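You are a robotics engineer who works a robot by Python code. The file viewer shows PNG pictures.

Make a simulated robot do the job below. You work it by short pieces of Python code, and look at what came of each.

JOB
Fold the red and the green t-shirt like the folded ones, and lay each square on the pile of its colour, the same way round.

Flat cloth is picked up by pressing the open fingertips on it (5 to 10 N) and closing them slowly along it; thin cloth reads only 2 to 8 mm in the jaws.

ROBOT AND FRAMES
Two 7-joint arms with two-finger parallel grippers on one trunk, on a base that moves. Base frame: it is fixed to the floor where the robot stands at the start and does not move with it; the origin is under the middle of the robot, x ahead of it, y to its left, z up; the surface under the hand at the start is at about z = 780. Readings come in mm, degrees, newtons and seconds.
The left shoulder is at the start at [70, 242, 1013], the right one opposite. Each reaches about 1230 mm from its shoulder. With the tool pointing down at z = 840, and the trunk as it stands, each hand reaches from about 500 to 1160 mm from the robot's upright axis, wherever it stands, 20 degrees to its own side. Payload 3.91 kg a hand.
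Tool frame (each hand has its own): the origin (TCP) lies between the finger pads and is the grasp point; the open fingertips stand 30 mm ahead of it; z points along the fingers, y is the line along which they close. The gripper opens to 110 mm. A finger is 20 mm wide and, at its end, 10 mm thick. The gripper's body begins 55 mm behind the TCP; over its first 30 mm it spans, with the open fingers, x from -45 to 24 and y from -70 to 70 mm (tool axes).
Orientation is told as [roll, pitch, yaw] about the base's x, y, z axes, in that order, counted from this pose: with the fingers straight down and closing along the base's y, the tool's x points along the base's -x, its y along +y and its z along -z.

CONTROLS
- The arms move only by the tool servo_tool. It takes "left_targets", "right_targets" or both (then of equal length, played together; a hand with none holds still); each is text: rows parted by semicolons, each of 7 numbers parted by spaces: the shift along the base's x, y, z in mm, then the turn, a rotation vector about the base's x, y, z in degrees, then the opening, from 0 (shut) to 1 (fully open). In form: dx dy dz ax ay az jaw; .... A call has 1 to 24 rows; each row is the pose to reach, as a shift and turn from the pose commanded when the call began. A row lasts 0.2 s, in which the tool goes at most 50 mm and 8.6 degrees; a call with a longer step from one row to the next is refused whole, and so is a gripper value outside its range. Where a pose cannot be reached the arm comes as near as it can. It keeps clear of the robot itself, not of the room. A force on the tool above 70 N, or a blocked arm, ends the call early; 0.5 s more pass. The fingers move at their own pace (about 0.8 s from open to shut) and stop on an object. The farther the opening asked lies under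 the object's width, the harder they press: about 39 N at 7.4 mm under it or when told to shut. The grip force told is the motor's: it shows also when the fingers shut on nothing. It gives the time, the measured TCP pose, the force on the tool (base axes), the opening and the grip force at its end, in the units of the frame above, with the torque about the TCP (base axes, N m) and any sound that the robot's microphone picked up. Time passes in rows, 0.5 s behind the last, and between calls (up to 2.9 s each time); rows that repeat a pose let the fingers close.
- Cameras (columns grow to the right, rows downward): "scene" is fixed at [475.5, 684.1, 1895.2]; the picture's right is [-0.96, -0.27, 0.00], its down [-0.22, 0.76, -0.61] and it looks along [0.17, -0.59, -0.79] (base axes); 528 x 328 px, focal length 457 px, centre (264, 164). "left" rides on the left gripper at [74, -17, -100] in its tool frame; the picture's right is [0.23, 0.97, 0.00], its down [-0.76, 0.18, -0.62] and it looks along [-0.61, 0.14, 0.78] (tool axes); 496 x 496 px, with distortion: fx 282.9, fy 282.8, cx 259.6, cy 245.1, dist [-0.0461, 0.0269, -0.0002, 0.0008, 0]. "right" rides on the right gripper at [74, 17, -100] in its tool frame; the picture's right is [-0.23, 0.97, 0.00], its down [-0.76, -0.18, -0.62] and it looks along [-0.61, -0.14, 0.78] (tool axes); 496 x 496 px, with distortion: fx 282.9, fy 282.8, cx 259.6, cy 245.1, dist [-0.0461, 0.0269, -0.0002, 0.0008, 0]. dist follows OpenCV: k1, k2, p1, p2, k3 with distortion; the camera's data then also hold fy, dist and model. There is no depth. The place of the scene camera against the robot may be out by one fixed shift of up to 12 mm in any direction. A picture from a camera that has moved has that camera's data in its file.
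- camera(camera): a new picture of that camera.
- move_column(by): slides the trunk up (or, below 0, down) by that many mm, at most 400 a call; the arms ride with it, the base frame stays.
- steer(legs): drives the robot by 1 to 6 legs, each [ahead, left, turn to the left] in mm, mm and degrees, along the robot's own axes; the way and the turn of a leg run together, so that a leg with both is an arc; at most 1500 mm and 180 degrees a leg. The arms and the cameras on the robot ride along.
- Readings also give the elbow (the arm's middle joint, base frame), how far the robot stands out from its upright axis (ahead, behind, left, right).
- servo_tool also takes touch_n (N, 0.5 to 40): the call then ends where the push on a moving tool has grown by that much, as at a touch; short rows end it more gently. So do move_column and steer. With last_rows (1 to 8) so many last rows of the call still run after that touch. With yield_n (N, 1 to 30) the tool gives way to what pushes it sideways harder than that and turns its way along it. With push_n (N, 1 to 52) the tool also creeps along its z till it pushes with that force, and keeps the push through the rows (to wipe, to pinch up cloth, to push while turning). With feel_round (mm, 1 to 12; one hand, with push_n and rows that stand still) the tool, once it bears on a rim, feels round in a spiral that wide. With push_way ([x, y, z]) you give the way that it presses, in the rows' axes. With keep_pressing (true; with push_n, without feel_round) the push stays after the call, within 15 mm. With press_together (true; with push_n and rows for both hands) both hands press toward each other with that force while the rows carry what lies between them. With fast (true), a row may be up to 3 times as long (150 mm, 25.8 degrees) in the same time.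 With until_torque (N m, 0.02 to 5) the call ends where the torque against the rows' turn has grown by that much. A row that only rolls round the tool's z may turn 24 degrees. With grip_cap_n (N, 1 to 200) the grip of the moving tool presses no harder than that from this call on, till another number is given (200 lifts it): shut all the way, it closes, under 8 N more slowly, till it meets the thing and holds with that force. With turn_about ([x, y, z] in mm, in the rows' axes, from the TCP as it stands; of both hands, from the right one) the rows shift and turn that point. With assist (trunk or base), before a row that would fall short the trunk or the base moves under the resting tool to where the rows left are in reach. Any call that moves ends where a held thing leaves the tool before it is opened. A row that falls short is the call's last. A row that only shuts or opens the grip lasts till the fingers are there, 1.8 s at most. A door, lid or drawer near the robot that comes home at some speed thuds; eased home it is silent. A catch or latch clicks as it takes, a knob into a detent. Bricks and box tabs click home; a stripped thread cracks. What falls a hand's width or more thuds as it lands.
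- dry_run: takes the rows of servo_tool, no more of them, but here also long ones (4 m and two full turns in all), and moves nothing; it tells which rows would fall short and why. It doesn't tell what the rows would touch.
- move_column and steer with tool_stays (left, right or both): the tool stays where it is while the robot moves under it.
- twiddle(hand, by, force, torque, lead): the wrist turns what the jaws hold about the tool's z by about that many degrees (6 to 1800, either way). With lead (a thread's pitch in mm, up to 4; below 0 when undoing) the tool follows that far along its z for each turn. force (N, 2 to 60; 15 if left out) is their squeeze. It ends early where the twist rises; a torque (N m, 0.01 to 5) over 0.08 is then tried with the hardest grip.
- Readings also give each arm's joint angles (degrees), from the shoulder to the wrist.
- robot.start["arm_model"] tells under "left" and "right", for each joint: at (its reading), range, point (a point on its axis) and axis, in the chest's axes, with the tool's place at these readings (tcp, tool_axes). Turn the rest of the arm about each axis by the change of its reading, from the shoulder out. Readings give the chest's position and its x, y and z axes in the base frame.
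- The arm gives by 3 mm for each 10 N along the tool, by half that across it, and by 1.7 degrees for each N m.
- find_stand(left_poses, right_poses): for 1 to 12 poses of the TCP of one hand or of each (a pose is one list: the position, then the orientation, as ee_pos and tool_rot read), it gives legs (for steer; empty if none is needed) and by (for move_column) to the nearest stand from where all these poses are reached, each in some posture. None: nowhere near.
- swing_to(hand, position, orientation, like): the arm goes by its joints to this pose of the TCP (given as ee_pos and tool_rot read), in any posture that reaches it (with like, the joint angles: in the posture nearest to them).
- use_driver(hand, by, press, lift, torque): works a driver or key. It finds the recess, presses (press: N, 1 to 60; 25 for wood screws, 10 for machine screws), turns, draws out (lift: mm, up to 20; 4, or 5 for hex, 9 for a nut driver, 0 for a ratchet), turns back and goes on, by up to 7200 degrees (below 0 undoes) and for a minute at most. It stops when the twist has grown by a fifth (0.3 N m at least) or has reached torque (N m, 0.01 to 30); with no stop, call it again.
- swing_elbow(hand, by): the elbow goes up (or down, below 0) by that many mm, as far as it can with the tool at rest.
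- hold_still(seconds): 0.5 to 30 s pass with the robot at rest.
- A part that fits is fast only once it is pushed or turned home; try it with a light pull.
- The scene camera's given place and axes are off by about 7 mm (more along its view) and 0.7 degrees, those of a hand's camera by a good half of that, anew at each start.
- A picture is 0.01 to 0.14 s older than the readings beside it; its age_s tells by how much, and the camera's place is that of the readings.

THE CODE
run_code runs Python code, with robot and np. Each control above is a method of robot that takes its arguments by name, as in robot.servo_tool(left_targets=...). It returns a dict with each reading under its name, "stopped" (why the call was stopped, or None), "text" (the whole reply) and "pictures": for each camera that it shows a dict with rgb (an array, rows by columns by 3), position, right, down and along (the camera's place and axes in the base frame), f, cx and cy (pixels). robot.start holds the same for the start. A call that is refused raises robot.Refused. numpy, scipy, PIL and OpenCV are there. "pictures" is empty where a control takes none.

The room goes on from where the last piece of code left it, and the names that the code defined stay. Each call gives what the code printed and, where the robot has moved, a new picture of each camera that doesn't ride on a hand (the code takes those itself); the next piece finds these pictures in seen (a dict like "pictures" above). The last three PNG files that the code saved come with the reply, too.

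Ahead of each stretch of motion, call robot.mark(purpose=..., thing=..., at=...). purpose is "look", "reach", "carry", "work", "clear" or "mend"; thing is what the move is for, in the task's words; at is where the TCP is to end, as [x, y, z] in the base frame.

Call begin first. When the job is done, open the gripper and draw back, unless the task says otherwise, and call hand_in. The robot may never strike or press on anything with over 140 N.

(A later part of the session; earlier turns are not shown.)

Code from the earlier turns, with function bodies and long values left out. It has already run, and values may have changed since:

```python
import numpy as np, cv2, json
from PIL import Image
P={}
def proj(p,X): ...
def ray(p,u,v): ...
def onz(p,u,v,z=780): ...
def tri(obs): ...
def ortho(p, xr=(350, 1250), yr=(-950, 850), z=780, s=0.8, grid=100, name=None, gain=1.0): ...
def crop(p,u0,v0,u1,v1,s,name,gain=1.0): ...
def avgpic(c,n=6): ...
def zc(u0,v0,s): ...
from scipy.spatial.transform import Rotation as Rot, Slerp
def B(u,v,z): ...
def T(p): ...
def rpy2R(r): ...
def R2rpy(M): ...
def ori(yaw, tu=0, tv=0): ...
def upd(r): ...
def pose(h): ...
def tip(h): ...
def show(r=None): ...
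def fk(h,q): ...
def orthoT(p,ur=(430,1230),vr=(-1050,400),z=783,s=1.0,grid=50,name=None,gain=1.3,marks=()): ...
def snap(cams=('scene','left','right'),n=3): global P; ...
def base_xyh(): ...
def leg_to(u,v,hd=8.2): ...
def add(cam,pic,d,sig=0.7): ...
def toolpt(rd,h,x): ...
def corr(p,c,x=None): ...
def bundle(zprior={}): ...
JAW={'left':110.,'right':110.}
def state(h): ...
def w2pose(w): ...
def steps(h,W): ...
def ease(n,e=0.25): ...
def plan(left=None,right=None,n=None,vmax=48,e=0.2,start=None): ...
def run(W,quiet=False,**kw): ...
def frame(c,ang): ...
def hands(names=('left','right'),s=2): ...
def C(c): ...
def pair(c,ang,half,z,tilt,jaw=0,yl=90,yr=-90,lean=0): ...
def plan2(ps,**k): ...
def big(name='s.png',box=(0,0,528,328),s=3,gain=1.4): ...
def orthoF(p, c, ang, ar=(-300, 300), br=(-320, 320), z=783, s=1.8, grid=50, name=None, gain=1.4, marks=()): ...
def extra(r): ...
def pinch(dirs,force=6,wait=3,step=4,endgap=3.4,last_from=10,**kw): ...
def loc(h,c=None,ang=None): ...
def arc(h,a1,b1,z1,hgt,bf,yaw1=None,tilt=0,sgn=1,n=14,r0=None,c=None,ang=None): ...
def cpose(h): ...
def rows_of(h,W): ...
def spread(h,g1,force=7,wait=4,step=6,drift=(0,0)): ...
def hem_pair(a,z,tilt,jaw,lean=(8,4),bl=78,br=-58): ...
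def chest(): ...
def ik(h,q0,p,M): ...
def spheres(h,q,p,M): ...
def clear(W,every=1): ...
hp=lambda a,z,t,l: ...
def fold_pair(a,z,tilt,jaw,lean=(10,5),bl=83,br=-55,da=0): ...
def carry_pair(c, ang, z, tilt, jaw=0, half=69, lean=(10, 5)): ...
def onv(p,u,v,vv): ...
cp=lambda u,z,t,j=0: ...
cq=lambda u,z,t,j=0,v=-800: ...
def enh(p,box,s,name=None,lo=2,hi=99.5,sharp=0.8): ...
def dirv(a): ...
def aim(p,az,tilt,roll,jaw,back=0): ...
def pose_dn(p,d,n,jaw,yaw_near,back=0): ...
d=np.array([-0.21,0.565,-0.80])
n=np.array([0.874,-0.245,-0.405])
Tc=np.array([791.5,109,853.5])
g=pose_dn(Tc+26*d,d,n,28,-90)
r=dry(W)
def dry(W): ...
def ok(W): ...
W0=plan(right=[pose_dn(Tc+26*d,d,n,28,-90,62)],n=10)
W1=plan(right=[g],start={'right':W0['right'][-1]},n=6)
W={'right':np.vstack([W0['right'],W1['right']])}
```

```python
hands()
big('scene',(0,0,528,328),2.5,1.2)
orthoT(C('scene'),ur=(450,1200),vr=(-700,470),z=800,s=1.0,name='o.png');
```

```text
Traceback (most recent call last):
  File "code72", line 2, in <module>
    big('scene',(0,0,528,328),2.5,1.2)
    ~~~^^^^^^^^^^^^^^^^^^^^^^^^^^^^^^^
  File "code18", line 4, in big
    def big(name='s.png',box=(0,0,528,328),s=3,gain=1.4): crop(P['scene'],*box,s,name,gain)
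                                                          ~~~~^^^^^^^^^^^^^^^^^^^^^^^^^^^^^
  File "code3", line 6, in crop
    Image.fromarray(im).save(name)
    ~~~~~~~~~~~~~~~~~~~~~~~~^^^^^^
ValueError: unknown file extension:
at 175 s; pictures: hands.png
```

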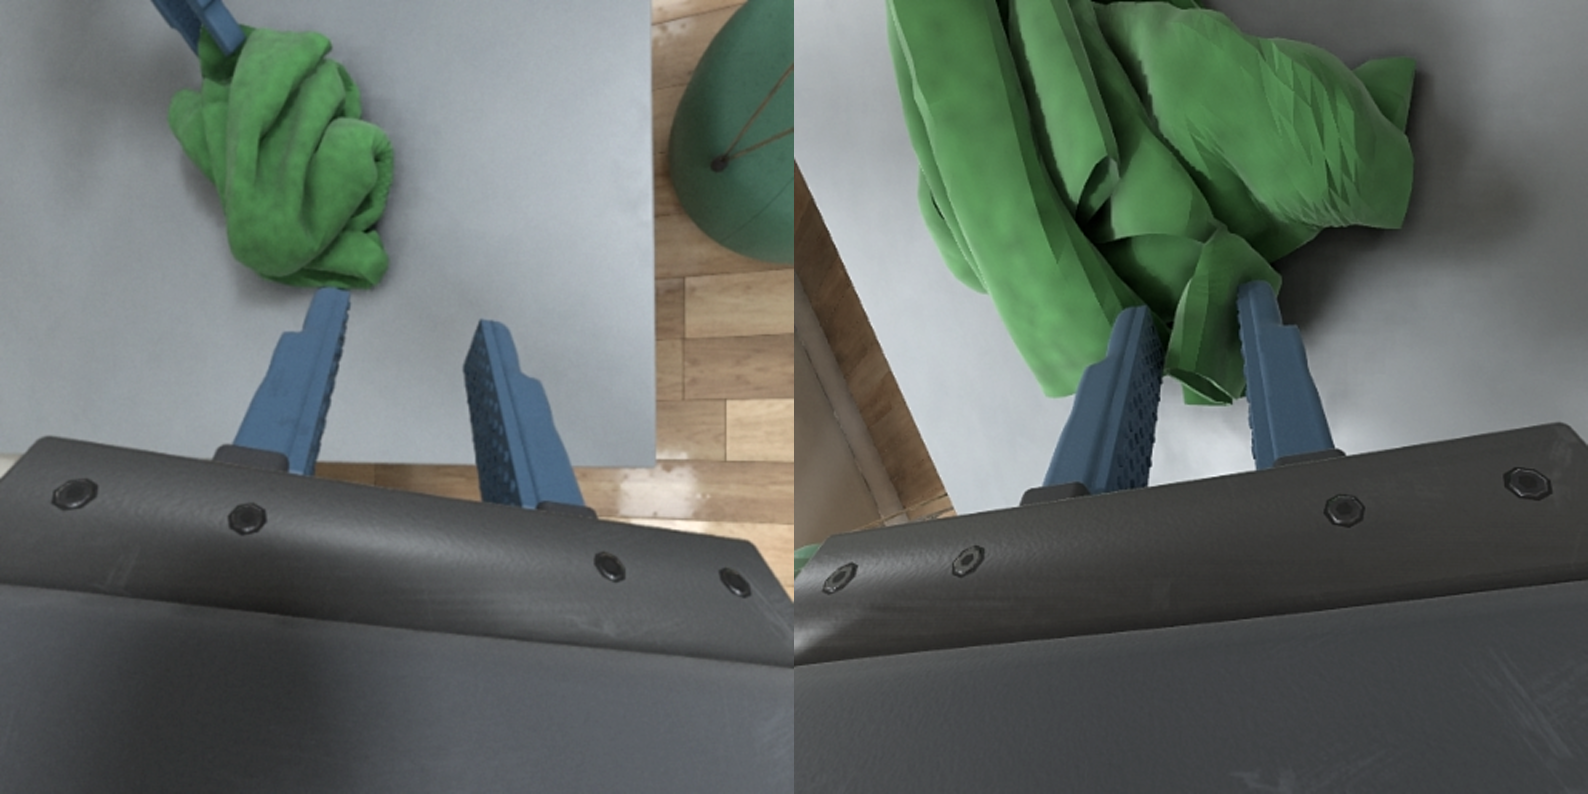

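```python
s=state('right')
robot.mark(purpose='reach',thing='green t-shirt, hem corner',at=[float(x) for x in pose('right')[0]])
r=upd(robot.servo_tool(right_targets='0 0 0 0 0 0 0; 0 0 0 0 0 0 0'))
JAW['right']=0.
show(r);extra(r)
hands()
```

```text
stopped: None t 176.0
left tip(u,v,z) [ 589.9  369.4 1009.9] rot [-25.4, 27.8, 71.6] F [-0.2, 0.1, 0.0] gap 40.3 gf 0.0 q [98.9, 87.2, -77.5, 119.3, -57.2, 78.1, -75.5]
right tip(u,v,z) [785.7 124.  833.3] rot [-27.3, 26.3, -110.1] F [0.3, 0.1, 0.4] gap 2.5 gf 27.8 q [104.7, 17.2, -110.7, 85.9, -41.1, 52.5, -19.1]
at 176 s; pictures: scene, hands.png
```

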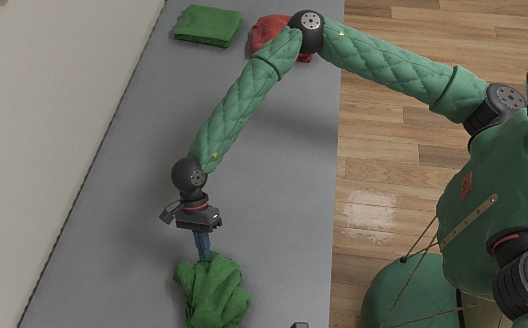

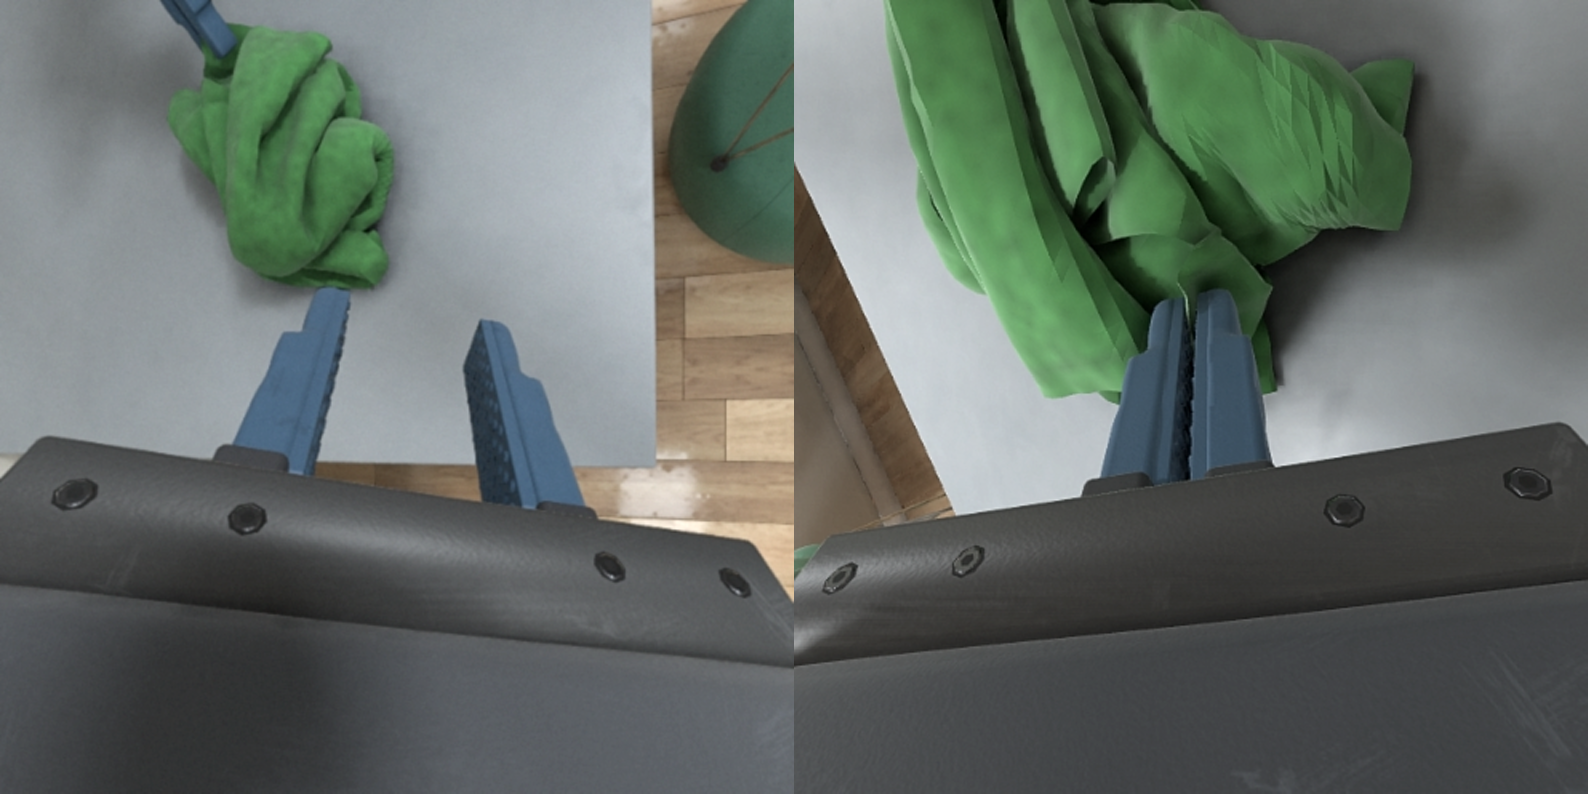

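```python
L=[[595,365,1040,82,20,-45,40],[600,345,1100,105,36,-66,40],aim((605,320,1130),-62,88,180,40)]
Rr=[[785,105,960,-110,-10,38,0],[775,45,1220,-100,0,52,0],aim((765,0,1410),80,66,-180,0)]
W=plan(left=L,right=Rr,vmax=48)
print(len(W['left'])); print(ok(W)); print(clear(W,3))
```

```text
15
every row is in reach
True
[(317, 48, 26), (318, 48, 48), (328, 48, 48), (354, 14, 14), (354, 14, 14)]
at 176 s; pictures: scene
```

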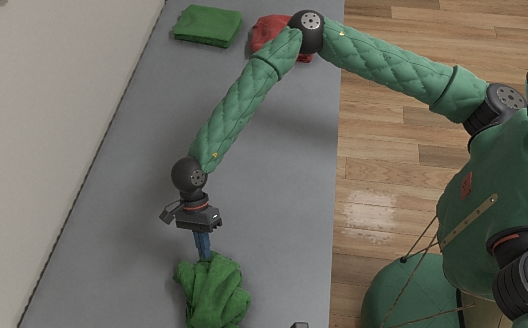

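```python
robot.mark(purpose='work',thing='green t-shirt: lift it by a hem corner to hang it out',at=[float(x) for x in w2pose(W['right'][-1])[0]])
W=plan(left=L,right=Rr,vmax=42)
r=run(W)
hands(); big('s.png',(60,0,460,328),3,1.3)
```

```text
stopped: None t 179.8
left tip(u,v,z) [ 605.3  320.3 1130. ] rot [9.8, 87.9, 136.1] F [0.1, 0.5, -0.3] gap 40.3 gf 0.0 q [96.4, 94.3, -79.9, 124.0, -15.6, 35.1, -62.1]
right tip(u,v,z) [ 764.8    0.  1409.8] rot [0.2, 66.0, -91.7] F [0.2, 0.1, -0.5] gap 2.5 gf 27.9 q [125.8, 33.3, -87.9, 84.3, -35.1, 51.7, -26.1]
  > left joints allow a turn about the tool's z of: [110.0, -240.0]
  > right joints allow a turn about the tool's z of: [240.0, -160.0]
at 181 s; pictures: scene, hands.png, s.png
```

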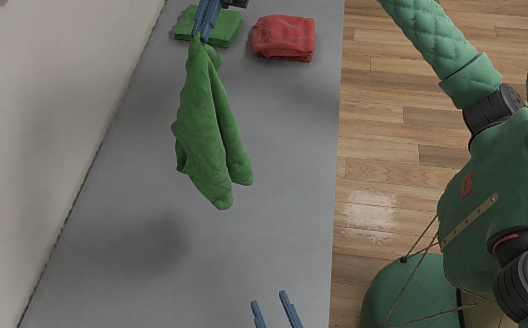

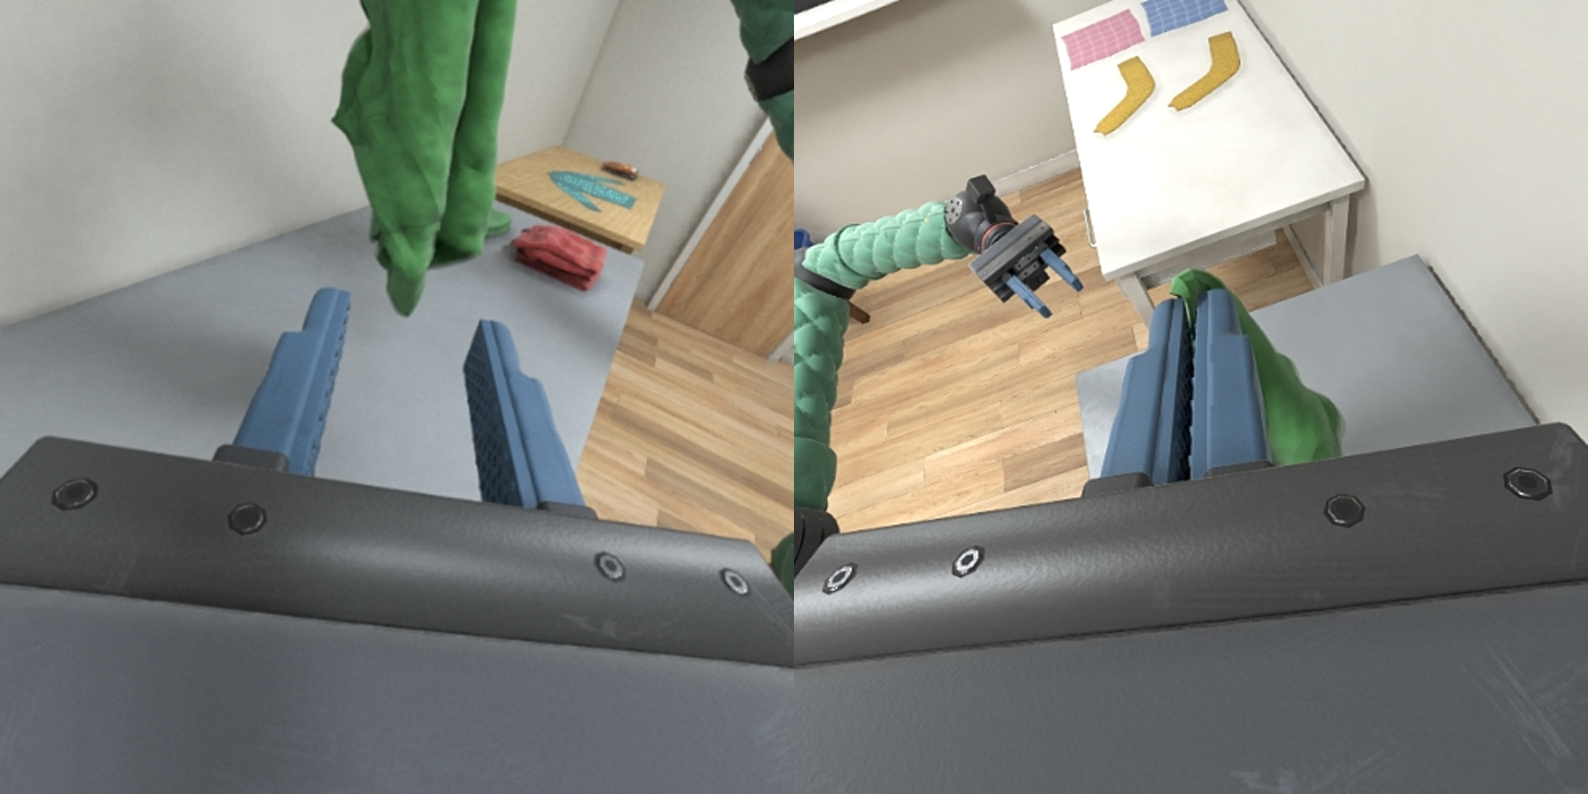

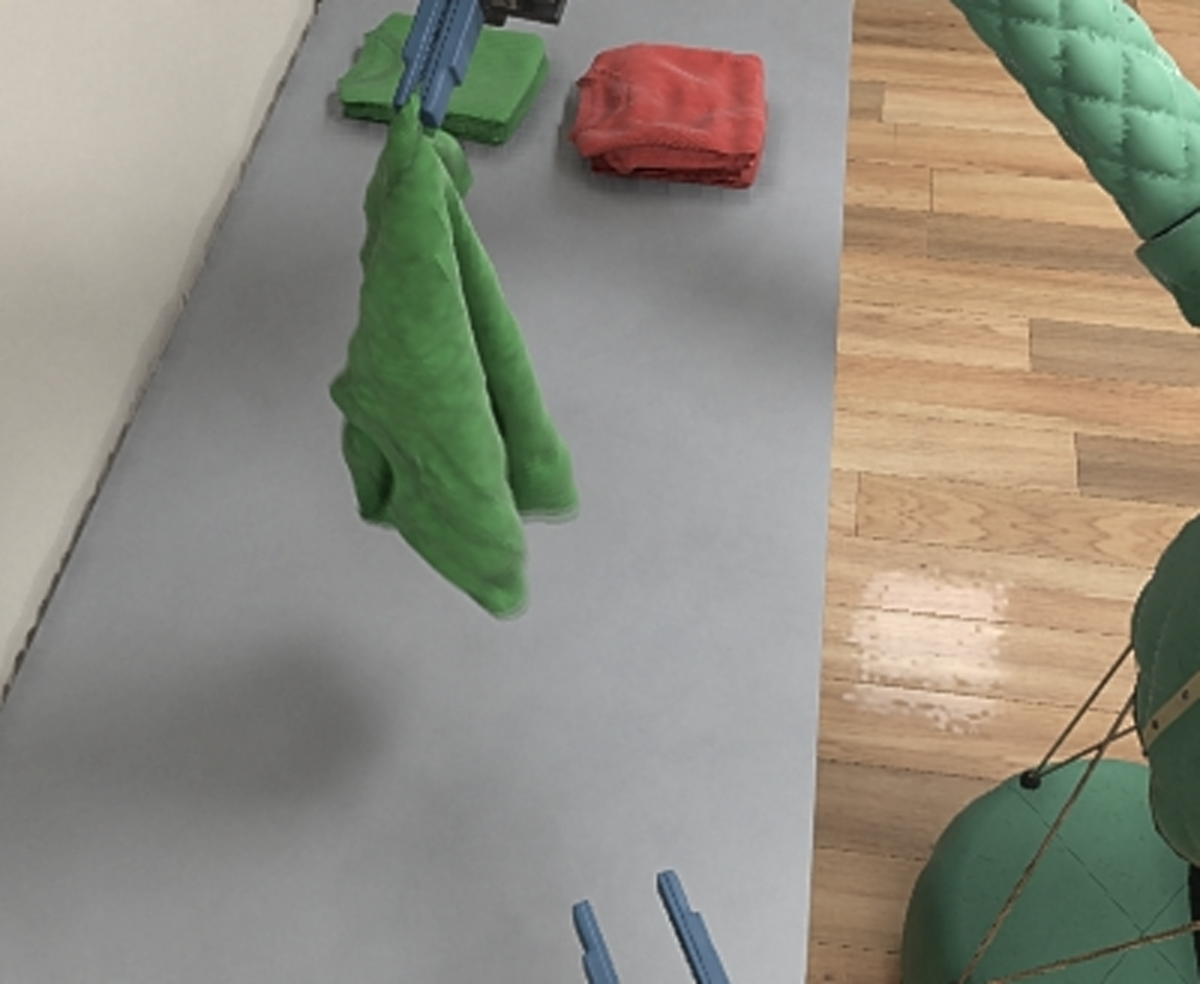

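```python
snap(n=2); snap(n=4)
a=enh(P['scene'],(155,15,275,225),5); b=enh(P['left'],(190,0,350,210),5)
Image.fromarray(np.hstack([a,b])).save('a.png')
enh(P['right'],(200,140,380,310),5,'b.png');
```

```text
at 183 s; pictures: a.png, b.png
```

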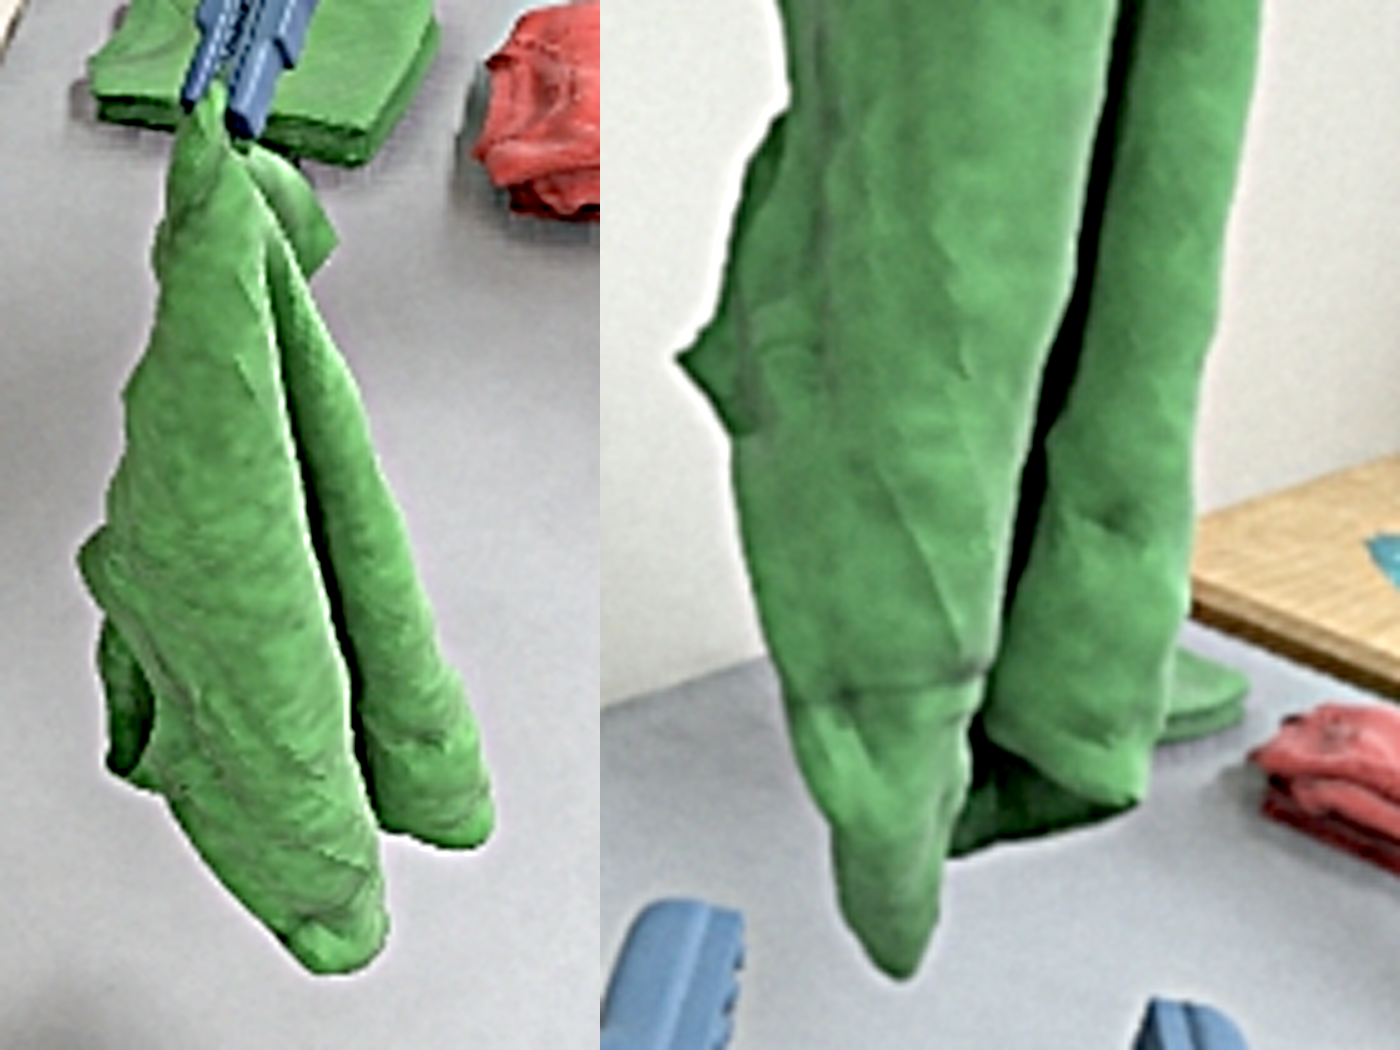

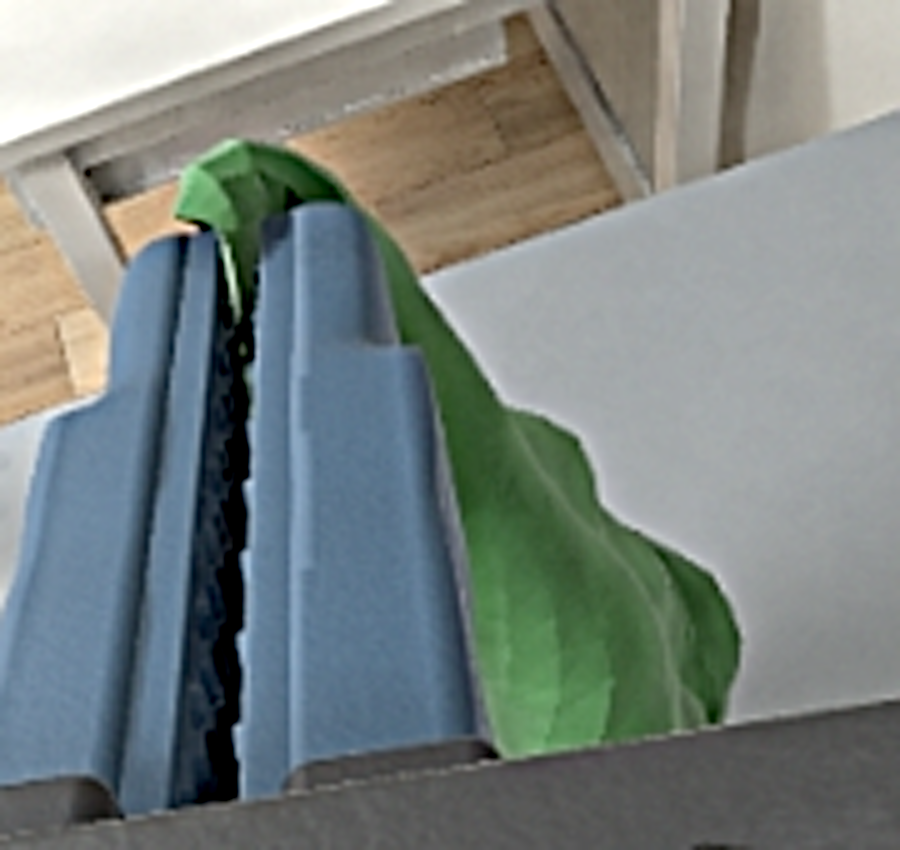

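```python
S=C('scene');Lc=C('left')
def sp(x,y): return (155+x/5-0.4,15+y/5-0.4)
def lp(x,y): return (190+(x-600)/5-0.4,y/5-0.4)
g=np.array(tip('right'))
for nme,s_,l_ in [('collar1',(80,560),(675,357)),('lowest',(335,972),(900,978)),('tube',(490,830),(1138,800)),('notch',(445,742),(1120,530)),('kink',(128,395),(790,110))]:
    X,e=tri([(S,*sp(*s_)),(Lc,*lp(*l_))]); print(nme,T(X).round(),np.round(e,1),np.linalg.norm(T(X)-g).round())
for nme,s_ in [('collar2',(110,770)),('flap',(340,240)),('grip',(215,90))]:
    print(nme,[T(onz(S,*sp(*s_),z)).round() for z in (900,1000,1100,1200,1300,1400)])
```

```text
collar1 [ 891.  -44. 1107.] [19.7 19.7] 331.0
lowest [739.  51. 961.] [9.6 9.6] 453.0
tube [ 676.   22. 1043.] [0.5 0.5] 378.0
notch [ 698.   33. 1118.] [5.7 5.7] 302.0
kink [ 868.  -71. 1185.] [24.8 24.8] 257.0
collar2 [array([904., -90., 900.]), array([ 870.,  -19., 1000.]), array([ 836.,   51., 1100.]), array([ 803.,  121., 1200.]), array([ 769.,  192., 1300.]), array([ 735.,  262., 1400.])]
flap [array([ 861., -531.,  900.]), array([ 832., -417., 1000.]), array([ 802., -302., 1100.]), array([ 773., -187., 1200.]), array([ 743.,  -72., 1300.]), array([ 714.,   43., 1400.])]
grip [array([ 977., -675.,  900.]), array([ 936., -546., 1000.]), array([ 895., -417., 1100.]), array([ 854., -287., 1200.]), array([ 813., -158., 1300.]), array([ 772.,  -28., 1400.])]
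at 183 s; pictures: none, as the robot has not moved
```

```python
ims=[]
for i in range(4):
    s_=robot.camera(camera='scene')['pictures']['scene']; l_=robot.camera(camera='left')['pictures']['left']
    ims.append(np.vstack([enh(s_,(155,15,275,225),3),enh(l_,(200,0,320,210),3)]))
Image.fromarray(np.hstack(ims)).save('a.png')
```

```text
at 183 s; pictures: a.png
```

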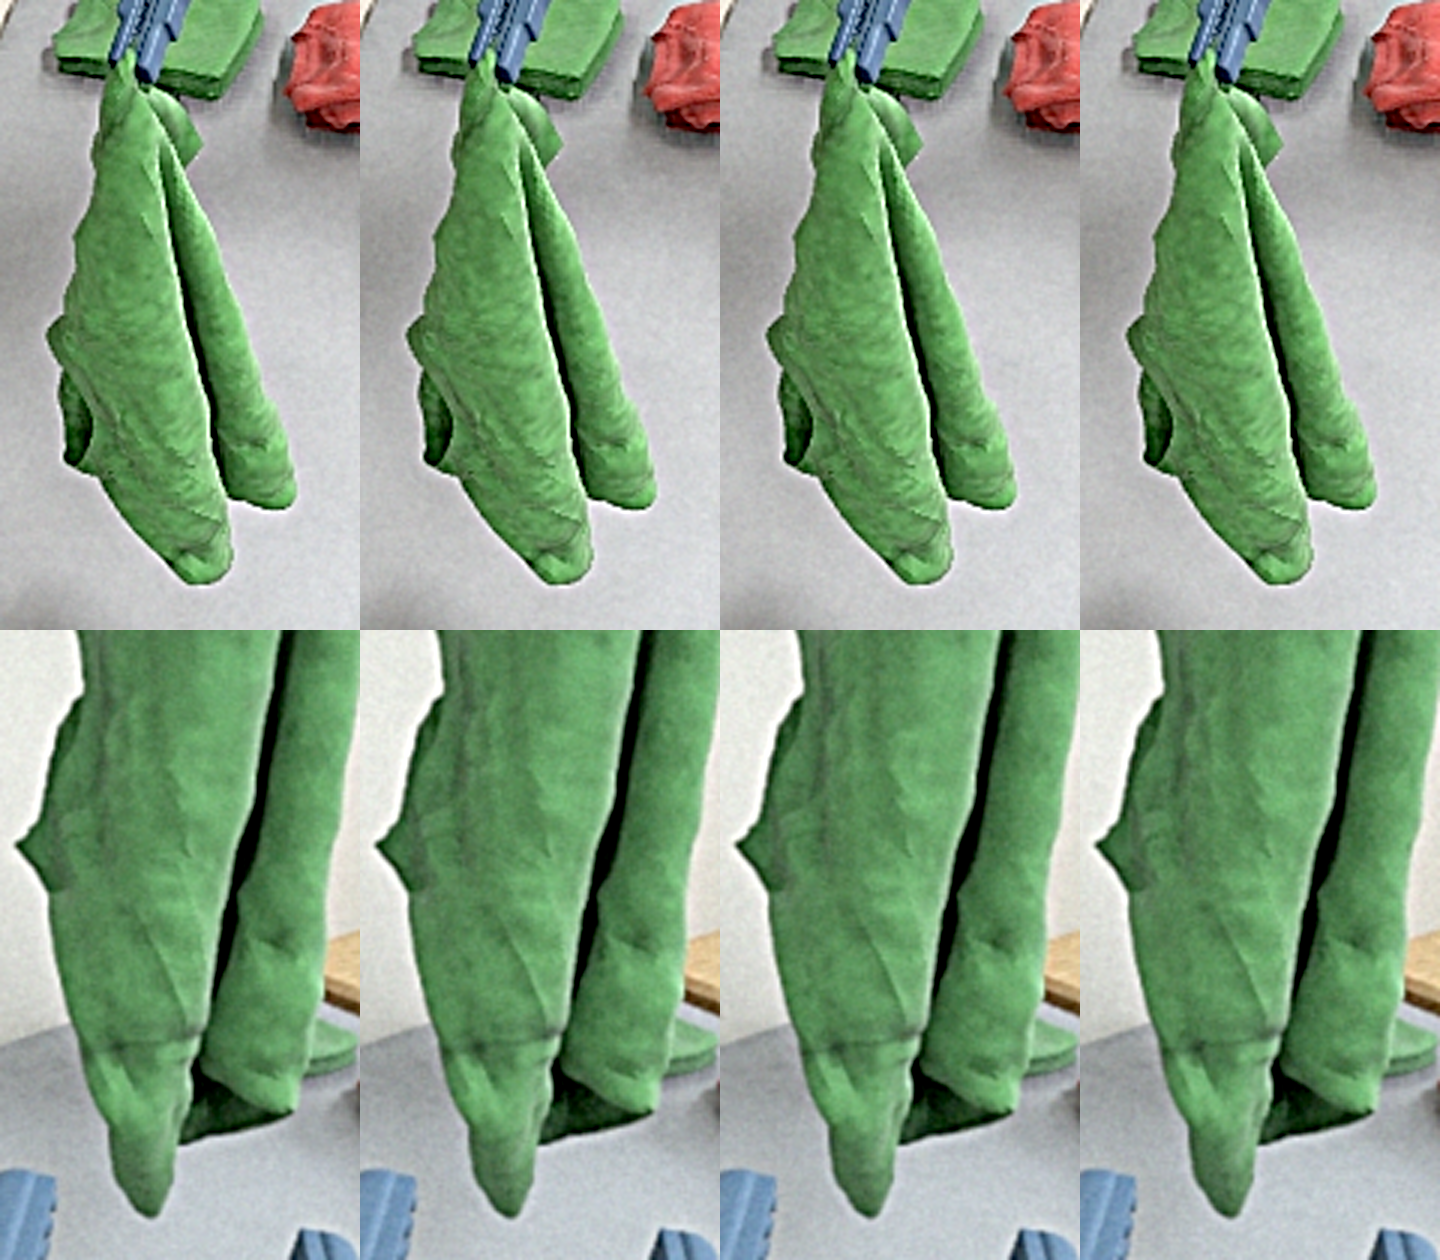

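```python
snap(n=8); S=C('scene');Lc=C('left');Rc=C('right')
def epi(src,pts,dst,box,s,zs=np.arange(850,1451,50),name=None):
    im=np.ascontiguousarray(enh(dst,box,s))
    cols=[(255,0,0),(0,0,255),(255,0,255),(255,140,0),(0,200,255),(0,0,0),(255,255,0),(120,0,120)]
    for i,p in enumerate(pts):
        X=np.array([onz(src,*p,z) for z in zs]); uv=(proj(dst,X)-np.array(box[:2])+0.4)*s
        for a,b in zip(uv,uv[1:]): cv2.line(im,tuple(int(x) for x in a),tuple(int(x) for x in b),cols[i%8],1,cv2.LINE_AA)
        for a,z in zip(uv,zs):
            cv2.circle(im,tuple(int(x) for x in a),2,cols[i%8],-1); cv2.putText(im,str(z),(int(a[0])+3,int(a[1])),0,0.38,cols[i%8],1,cv2.LINE_AA)
    if name: Image.fromarray(im).save(name)
    return im
def marks(p,pts,box,s):
    im=np.ascontiguousarray(enh(p,box,s)); cols=[(255,0,0),(0,0,255),(255,0,255),(255,140,0),(0,200,255),(0,0,0),(255,255,0),(120,0,120)]
    for i,q in enumerate(pts): cv2.circle(im,(int((q[0]-box[0]+.4)*s),int((q[1]-box[1]+.4)*s)),5,cols[i%8],1)
    return im
pts=[sp(*q) for q in [(80,560),(110,770),(335,972),(490,830),(128,395),(160,795),(340,240)]]
Image.fromarray(np.hstack([marks(S,pts,(155,15,275,225),5),epi(S,pts,Lc,(170,0,350,210),5)])).save('a.png')
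epi(S,pts,Rc,(200,140,420,330),5,name='b.png');
```

```text
Traceback (most recent call last):
  File "code79", line 17, in <module>
    Image.fromarray(np.hstack([marks(S,pts,(155,15,275,225),5),epi(S,pts,Lc,(170,0,350,210),5)])).save('a.png')
                                                               ~~~^^^^^^^^^^^^^^^^^^^^^^^^^^^^
  File "code79", line 7, in epi
    for a,b in zip(uv,uv[1:]): cv2.line(im,tuple(int(x) for x in a),tuple(int(x) for x in b),cols[i%8],1,cv2.LINE_AA)
                               ~~~~~~~~^^^^^^^^^^^^^^^^^^^^^^^^^^^^^^^^^^^^^^^^^^^^^^^^^^^^^^^^^^^^^^^^^^^^^^^^^^^^^^
cv2.error: OpenCV(4.12.0) :-1: error: (-5:Bad argument) in function 'line'
> Overload resolution failed:
>  - Can't parse 'pt2'. Sequence item with index 1 has a wrong type
>  - Can't parse 'pt2'. Sequence item with index 1 has a wrong type
at 183 s; pictures: none, as the robot has not moved
```

```python
def epi(src,pts,dst,box,s,zs=np.arange(850,1451,50),name=None):
    im=np.ascontiguousarray(enh(dst,box,s))
    cols=[(255,0,0),(0,0,255),(255,0,255),(255,140,0),(0,200,255),(0,0,0),(255,255,0),(120,0,120)]
    for i,p in enumerate(pts):
        X=np.array([onz(src,*p,z) for z in zs]); uv=(proj(dst,X)-np.array(box[:2])+0.4)*s
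        d=X-dst['position']; good=(d@np.array(dst['along']))/np.linalg.norm(d,axis=1)>0.55
        for k in range(len(zs)):
            if not good[k]: continue
            a=tuple(int(x) for x in uv[k])
            if k+1<len(zs) and good[k+1]: cv2.line(im,a,tuple(int(x) for x in uv[k+1]),cols[i%8],1,cv2.LINE_AA)
            cv2.circle(im,a,2,cols[i%8],-1); cv2.putText(im,str(zs[k]),(a[0]+3,a[1]),0,0.38,cols[i%8],1,cv2.LINE_AA)
    if name: Image.fromarray(im).save(name)
    return im
Image.fromarray(np.hstack([marks(S,pts,(155,15,275,225),5),epi(S,pts,Lc,(170,0,350,210),5)])).save('a.png')
epi(S,pts,Rc,(200,140,420,330),5,name='b.png');
```

```text
at 183 s; pictures: a.png, b.png
```

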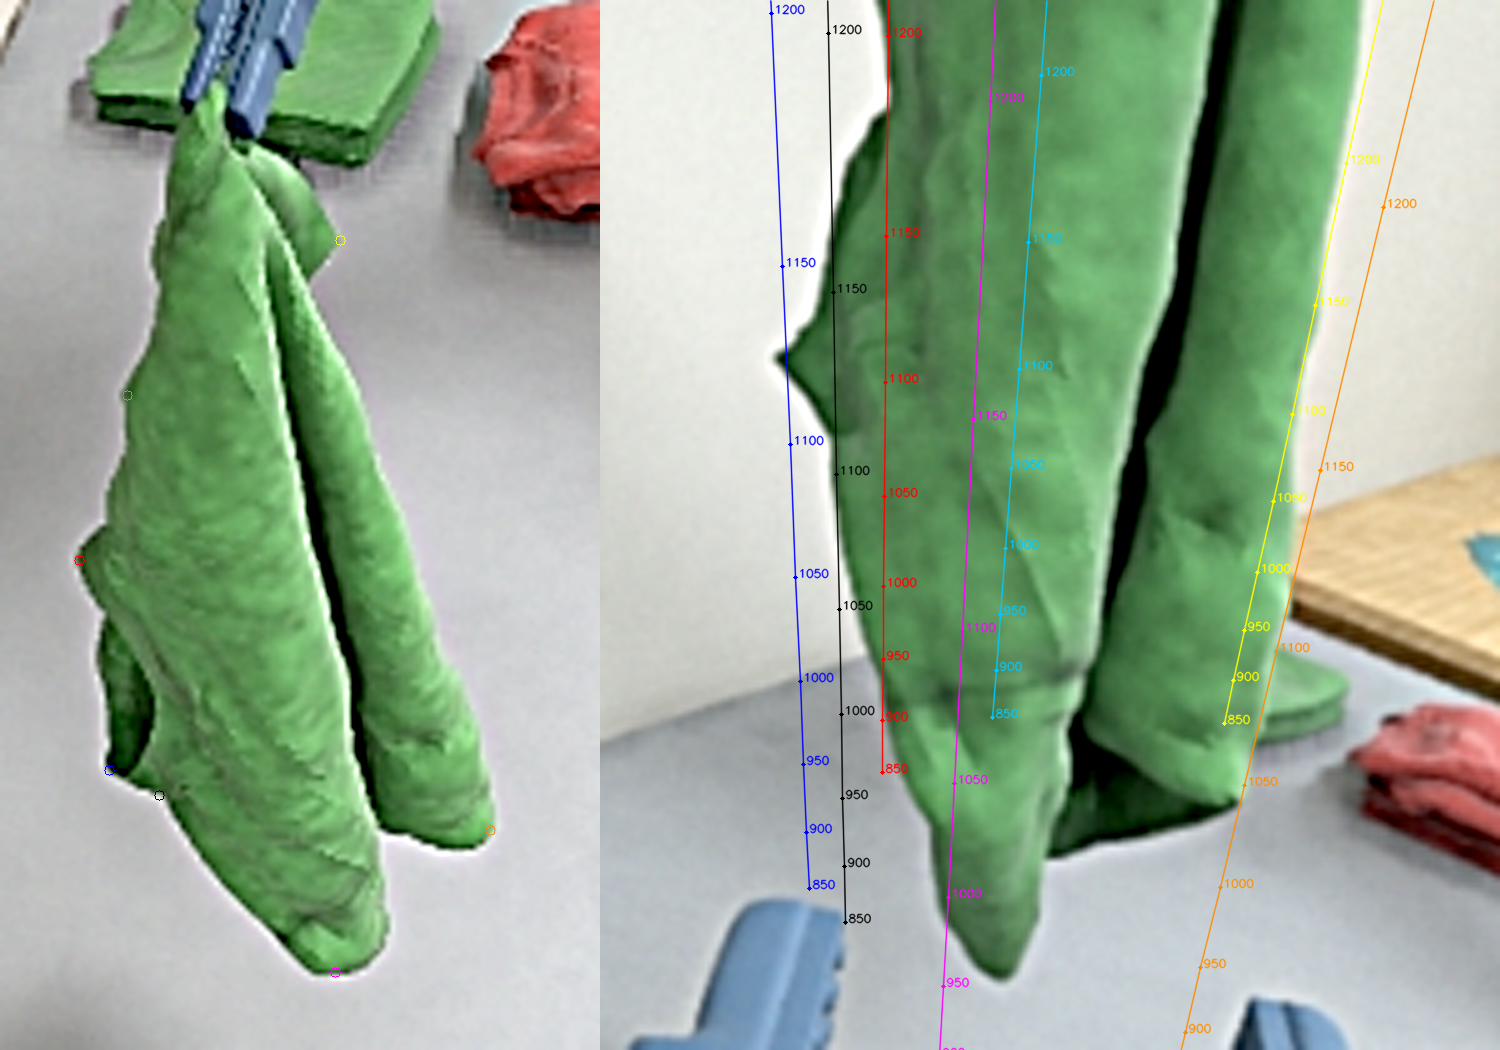

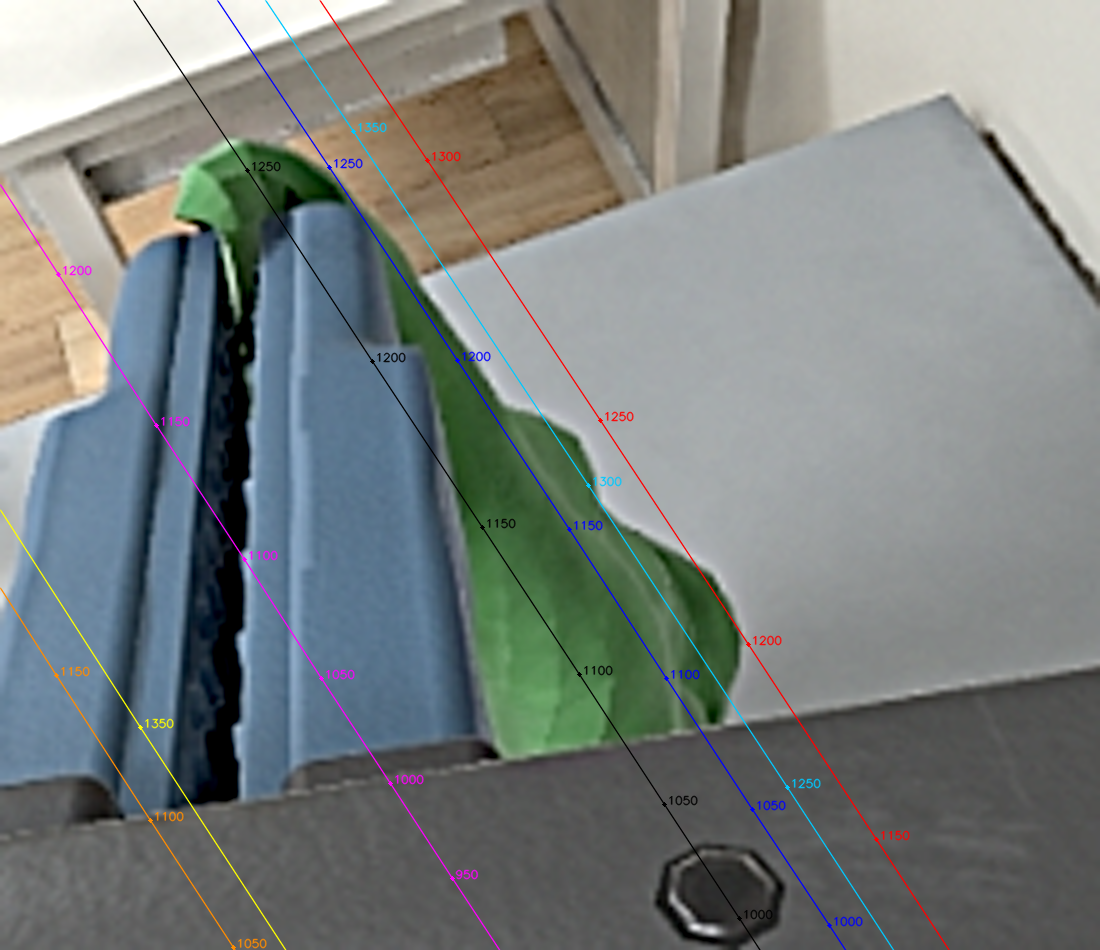

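```python
Lw=[aim((718,78,1055),-59,104,180,44,back=105)]
Rw=[aim((765,0,1410),35,66,-180,0)]
W=plan(left=Lw,right=Rw,n=10,e=0.35)
print(steps('left',W['left']),steps('right',W['right']),clear(W,3))
if ok(W):
    robot.mark(purpose='reach',thing='green t-shirt, hanging hem corner',at=[float(x) for x in w2pose(aim((718,78,1055),-59,104,180,44))[0]])
    r=run(W)
    snap(n=2)
```

```text
(np.float64(26.762213027166364), np.float64(2.1884612375139665)) (np.float64(2.8878786292113308), np.float64(6.193387725406204)) [(354, 14, 14), (354, 14, 14), (354, 14, 14), (354, 14, 14)]
every row is in reach
stopped: None t 185.1
left tip(u,v,z) [ 665.1  164.6 1029.1] rot [179.8, 76.1, -51.1] F [0.2, 1.0, 0.0] gap 43.4 gf 0.0 q [74.8, 78.8, -77.3, 129.8, 54.4, 16.3, -147.4]
right tip(u,v,z) [ 765.1    0.  1409.9] rot [0.7, 65.9, -136.3] F [-0.1, 0.3, -0.7] gap 2.5 gf 28.2 q [155.9, 26.8, -120.9, 97.9, -71.3, 32.5, 40.9]
  > left joints allow a turn about the tool's z of: [140.0, -330.0]
  > right joints allow a turn about the tool's z of: [160.0, -210.0]
at 186 s; pictures: scene
```

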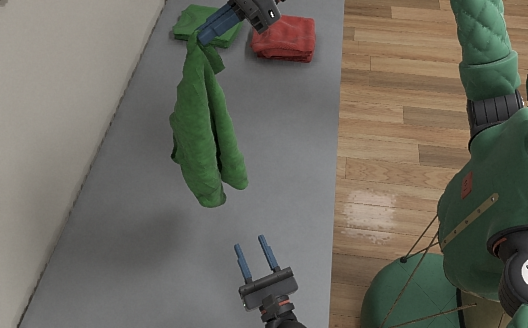

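```python
snap(n=2);snap(n=6); S=C('scene');Lc=C('left')
Image.fromarray(np.hstack([enh(S,(140,15,300,265),4),enh(Lc,(130,0,380,250),4)])).save('a.png')
```

```text
at 186 s; pictures: a.png
```

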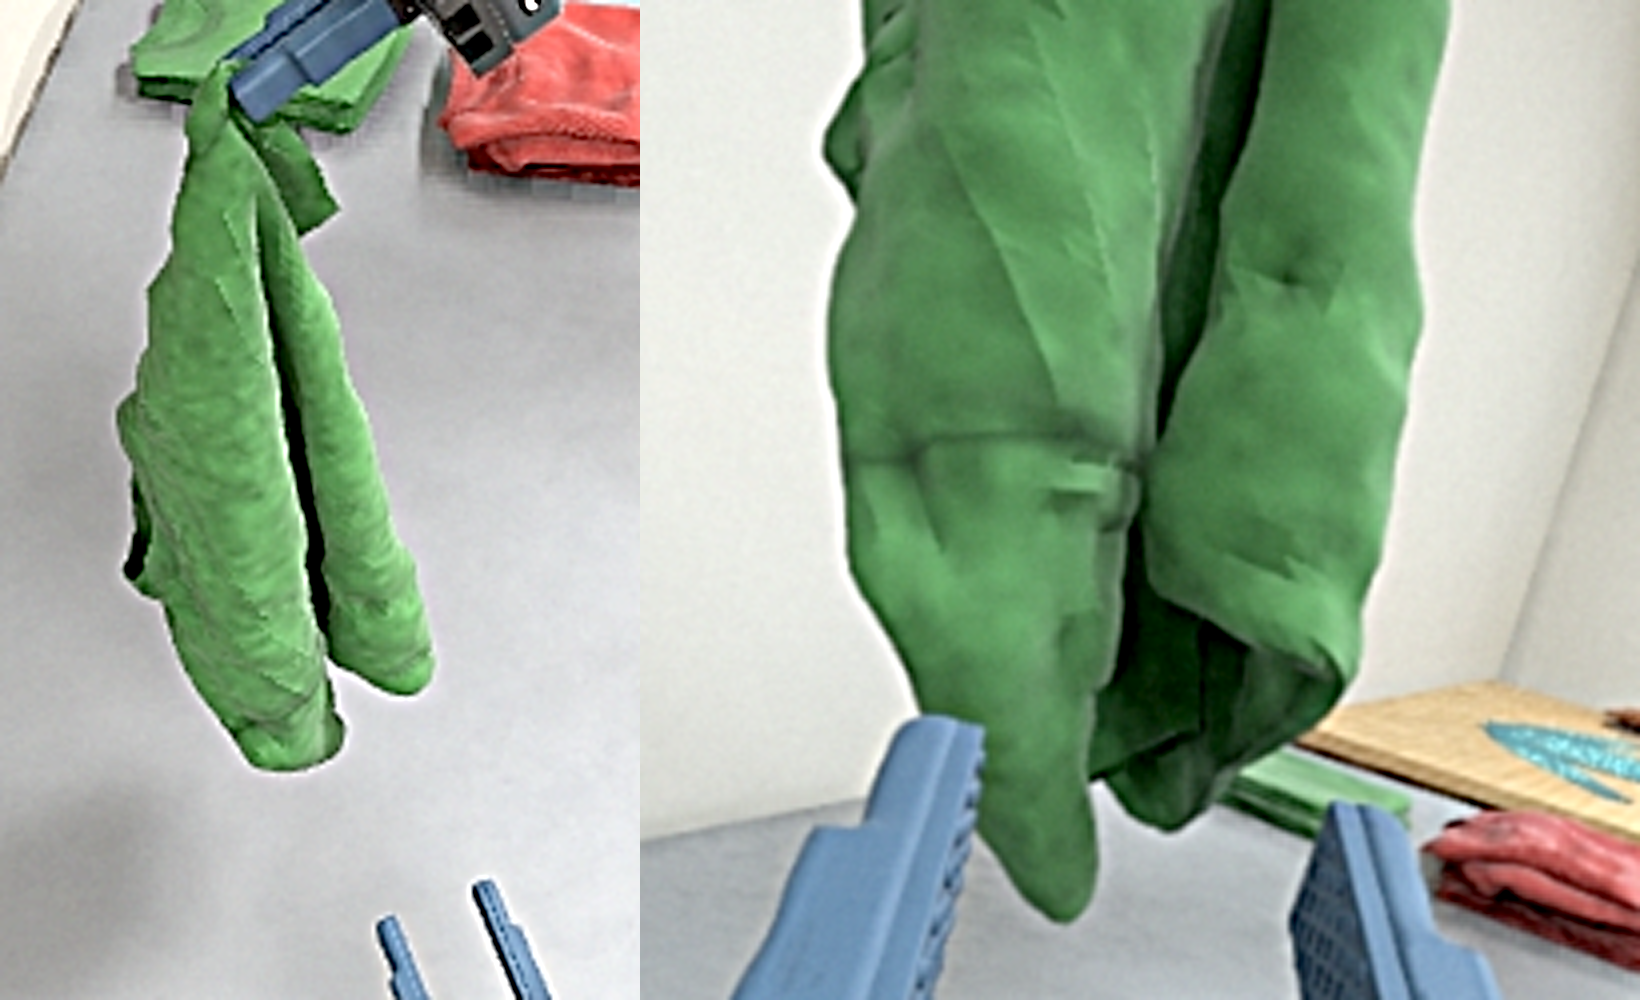

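```python
def sp(x,y): return (140+x/4-0.4,15+y/4-0.4)
def lp(x,y): return (130+(x-640)/4-0.4,y/4-0.4)
lpts=[lp(*q) for q in [(1340,672),(1150,585),(1170,828),(1068,920),(1290,277),(1130,465),(828,148),(1420,320)]]
a=marks(Lc,lpts,(130,0,380,250),4); b=epi(Lc,lpts[:0],S,(140,15,300,265),4)
b=np.ascontiguousarray(enh(S,(160,110,285,235),8)); cols=[(255,0,0),(0,0,255),(255,0,255),(255,140,0),(0,200,255),(0,0,0),(255,255,0),(120,0,120)]
for i,p in enumerate(lpts):
    ds=np.arange(180,460,20); X=Lc['position']+ds[:,None]*ray(Lc,*p); uv=(proj(S,X)-[160,110]+.4)*8
    for k in range(len(ds)):
        q=tuple(int(x) for x in uv[k]); cv2.circle(b,q,2,cols[i],-1); cv2.putText(b,str(ds[k]),(q[0]+3,q[1]),0,0.38,cols[i],1,cv2.LINE_AA)
Image.fromarray(np.hstack([b,a])).save('a.png')
im=Lc['rgb'][120:235,225:330].astype(float); im=cv2.resize(im,None,fx=9,fy=9,interpolation=cv2.INTER_CUBIC); Image.fromarray((np.clip(im/140,0,1)**0.55*255).astype(np.uint8)).save('b.png')
```

```text
at 186 s; pictures: a.png, b.png
```

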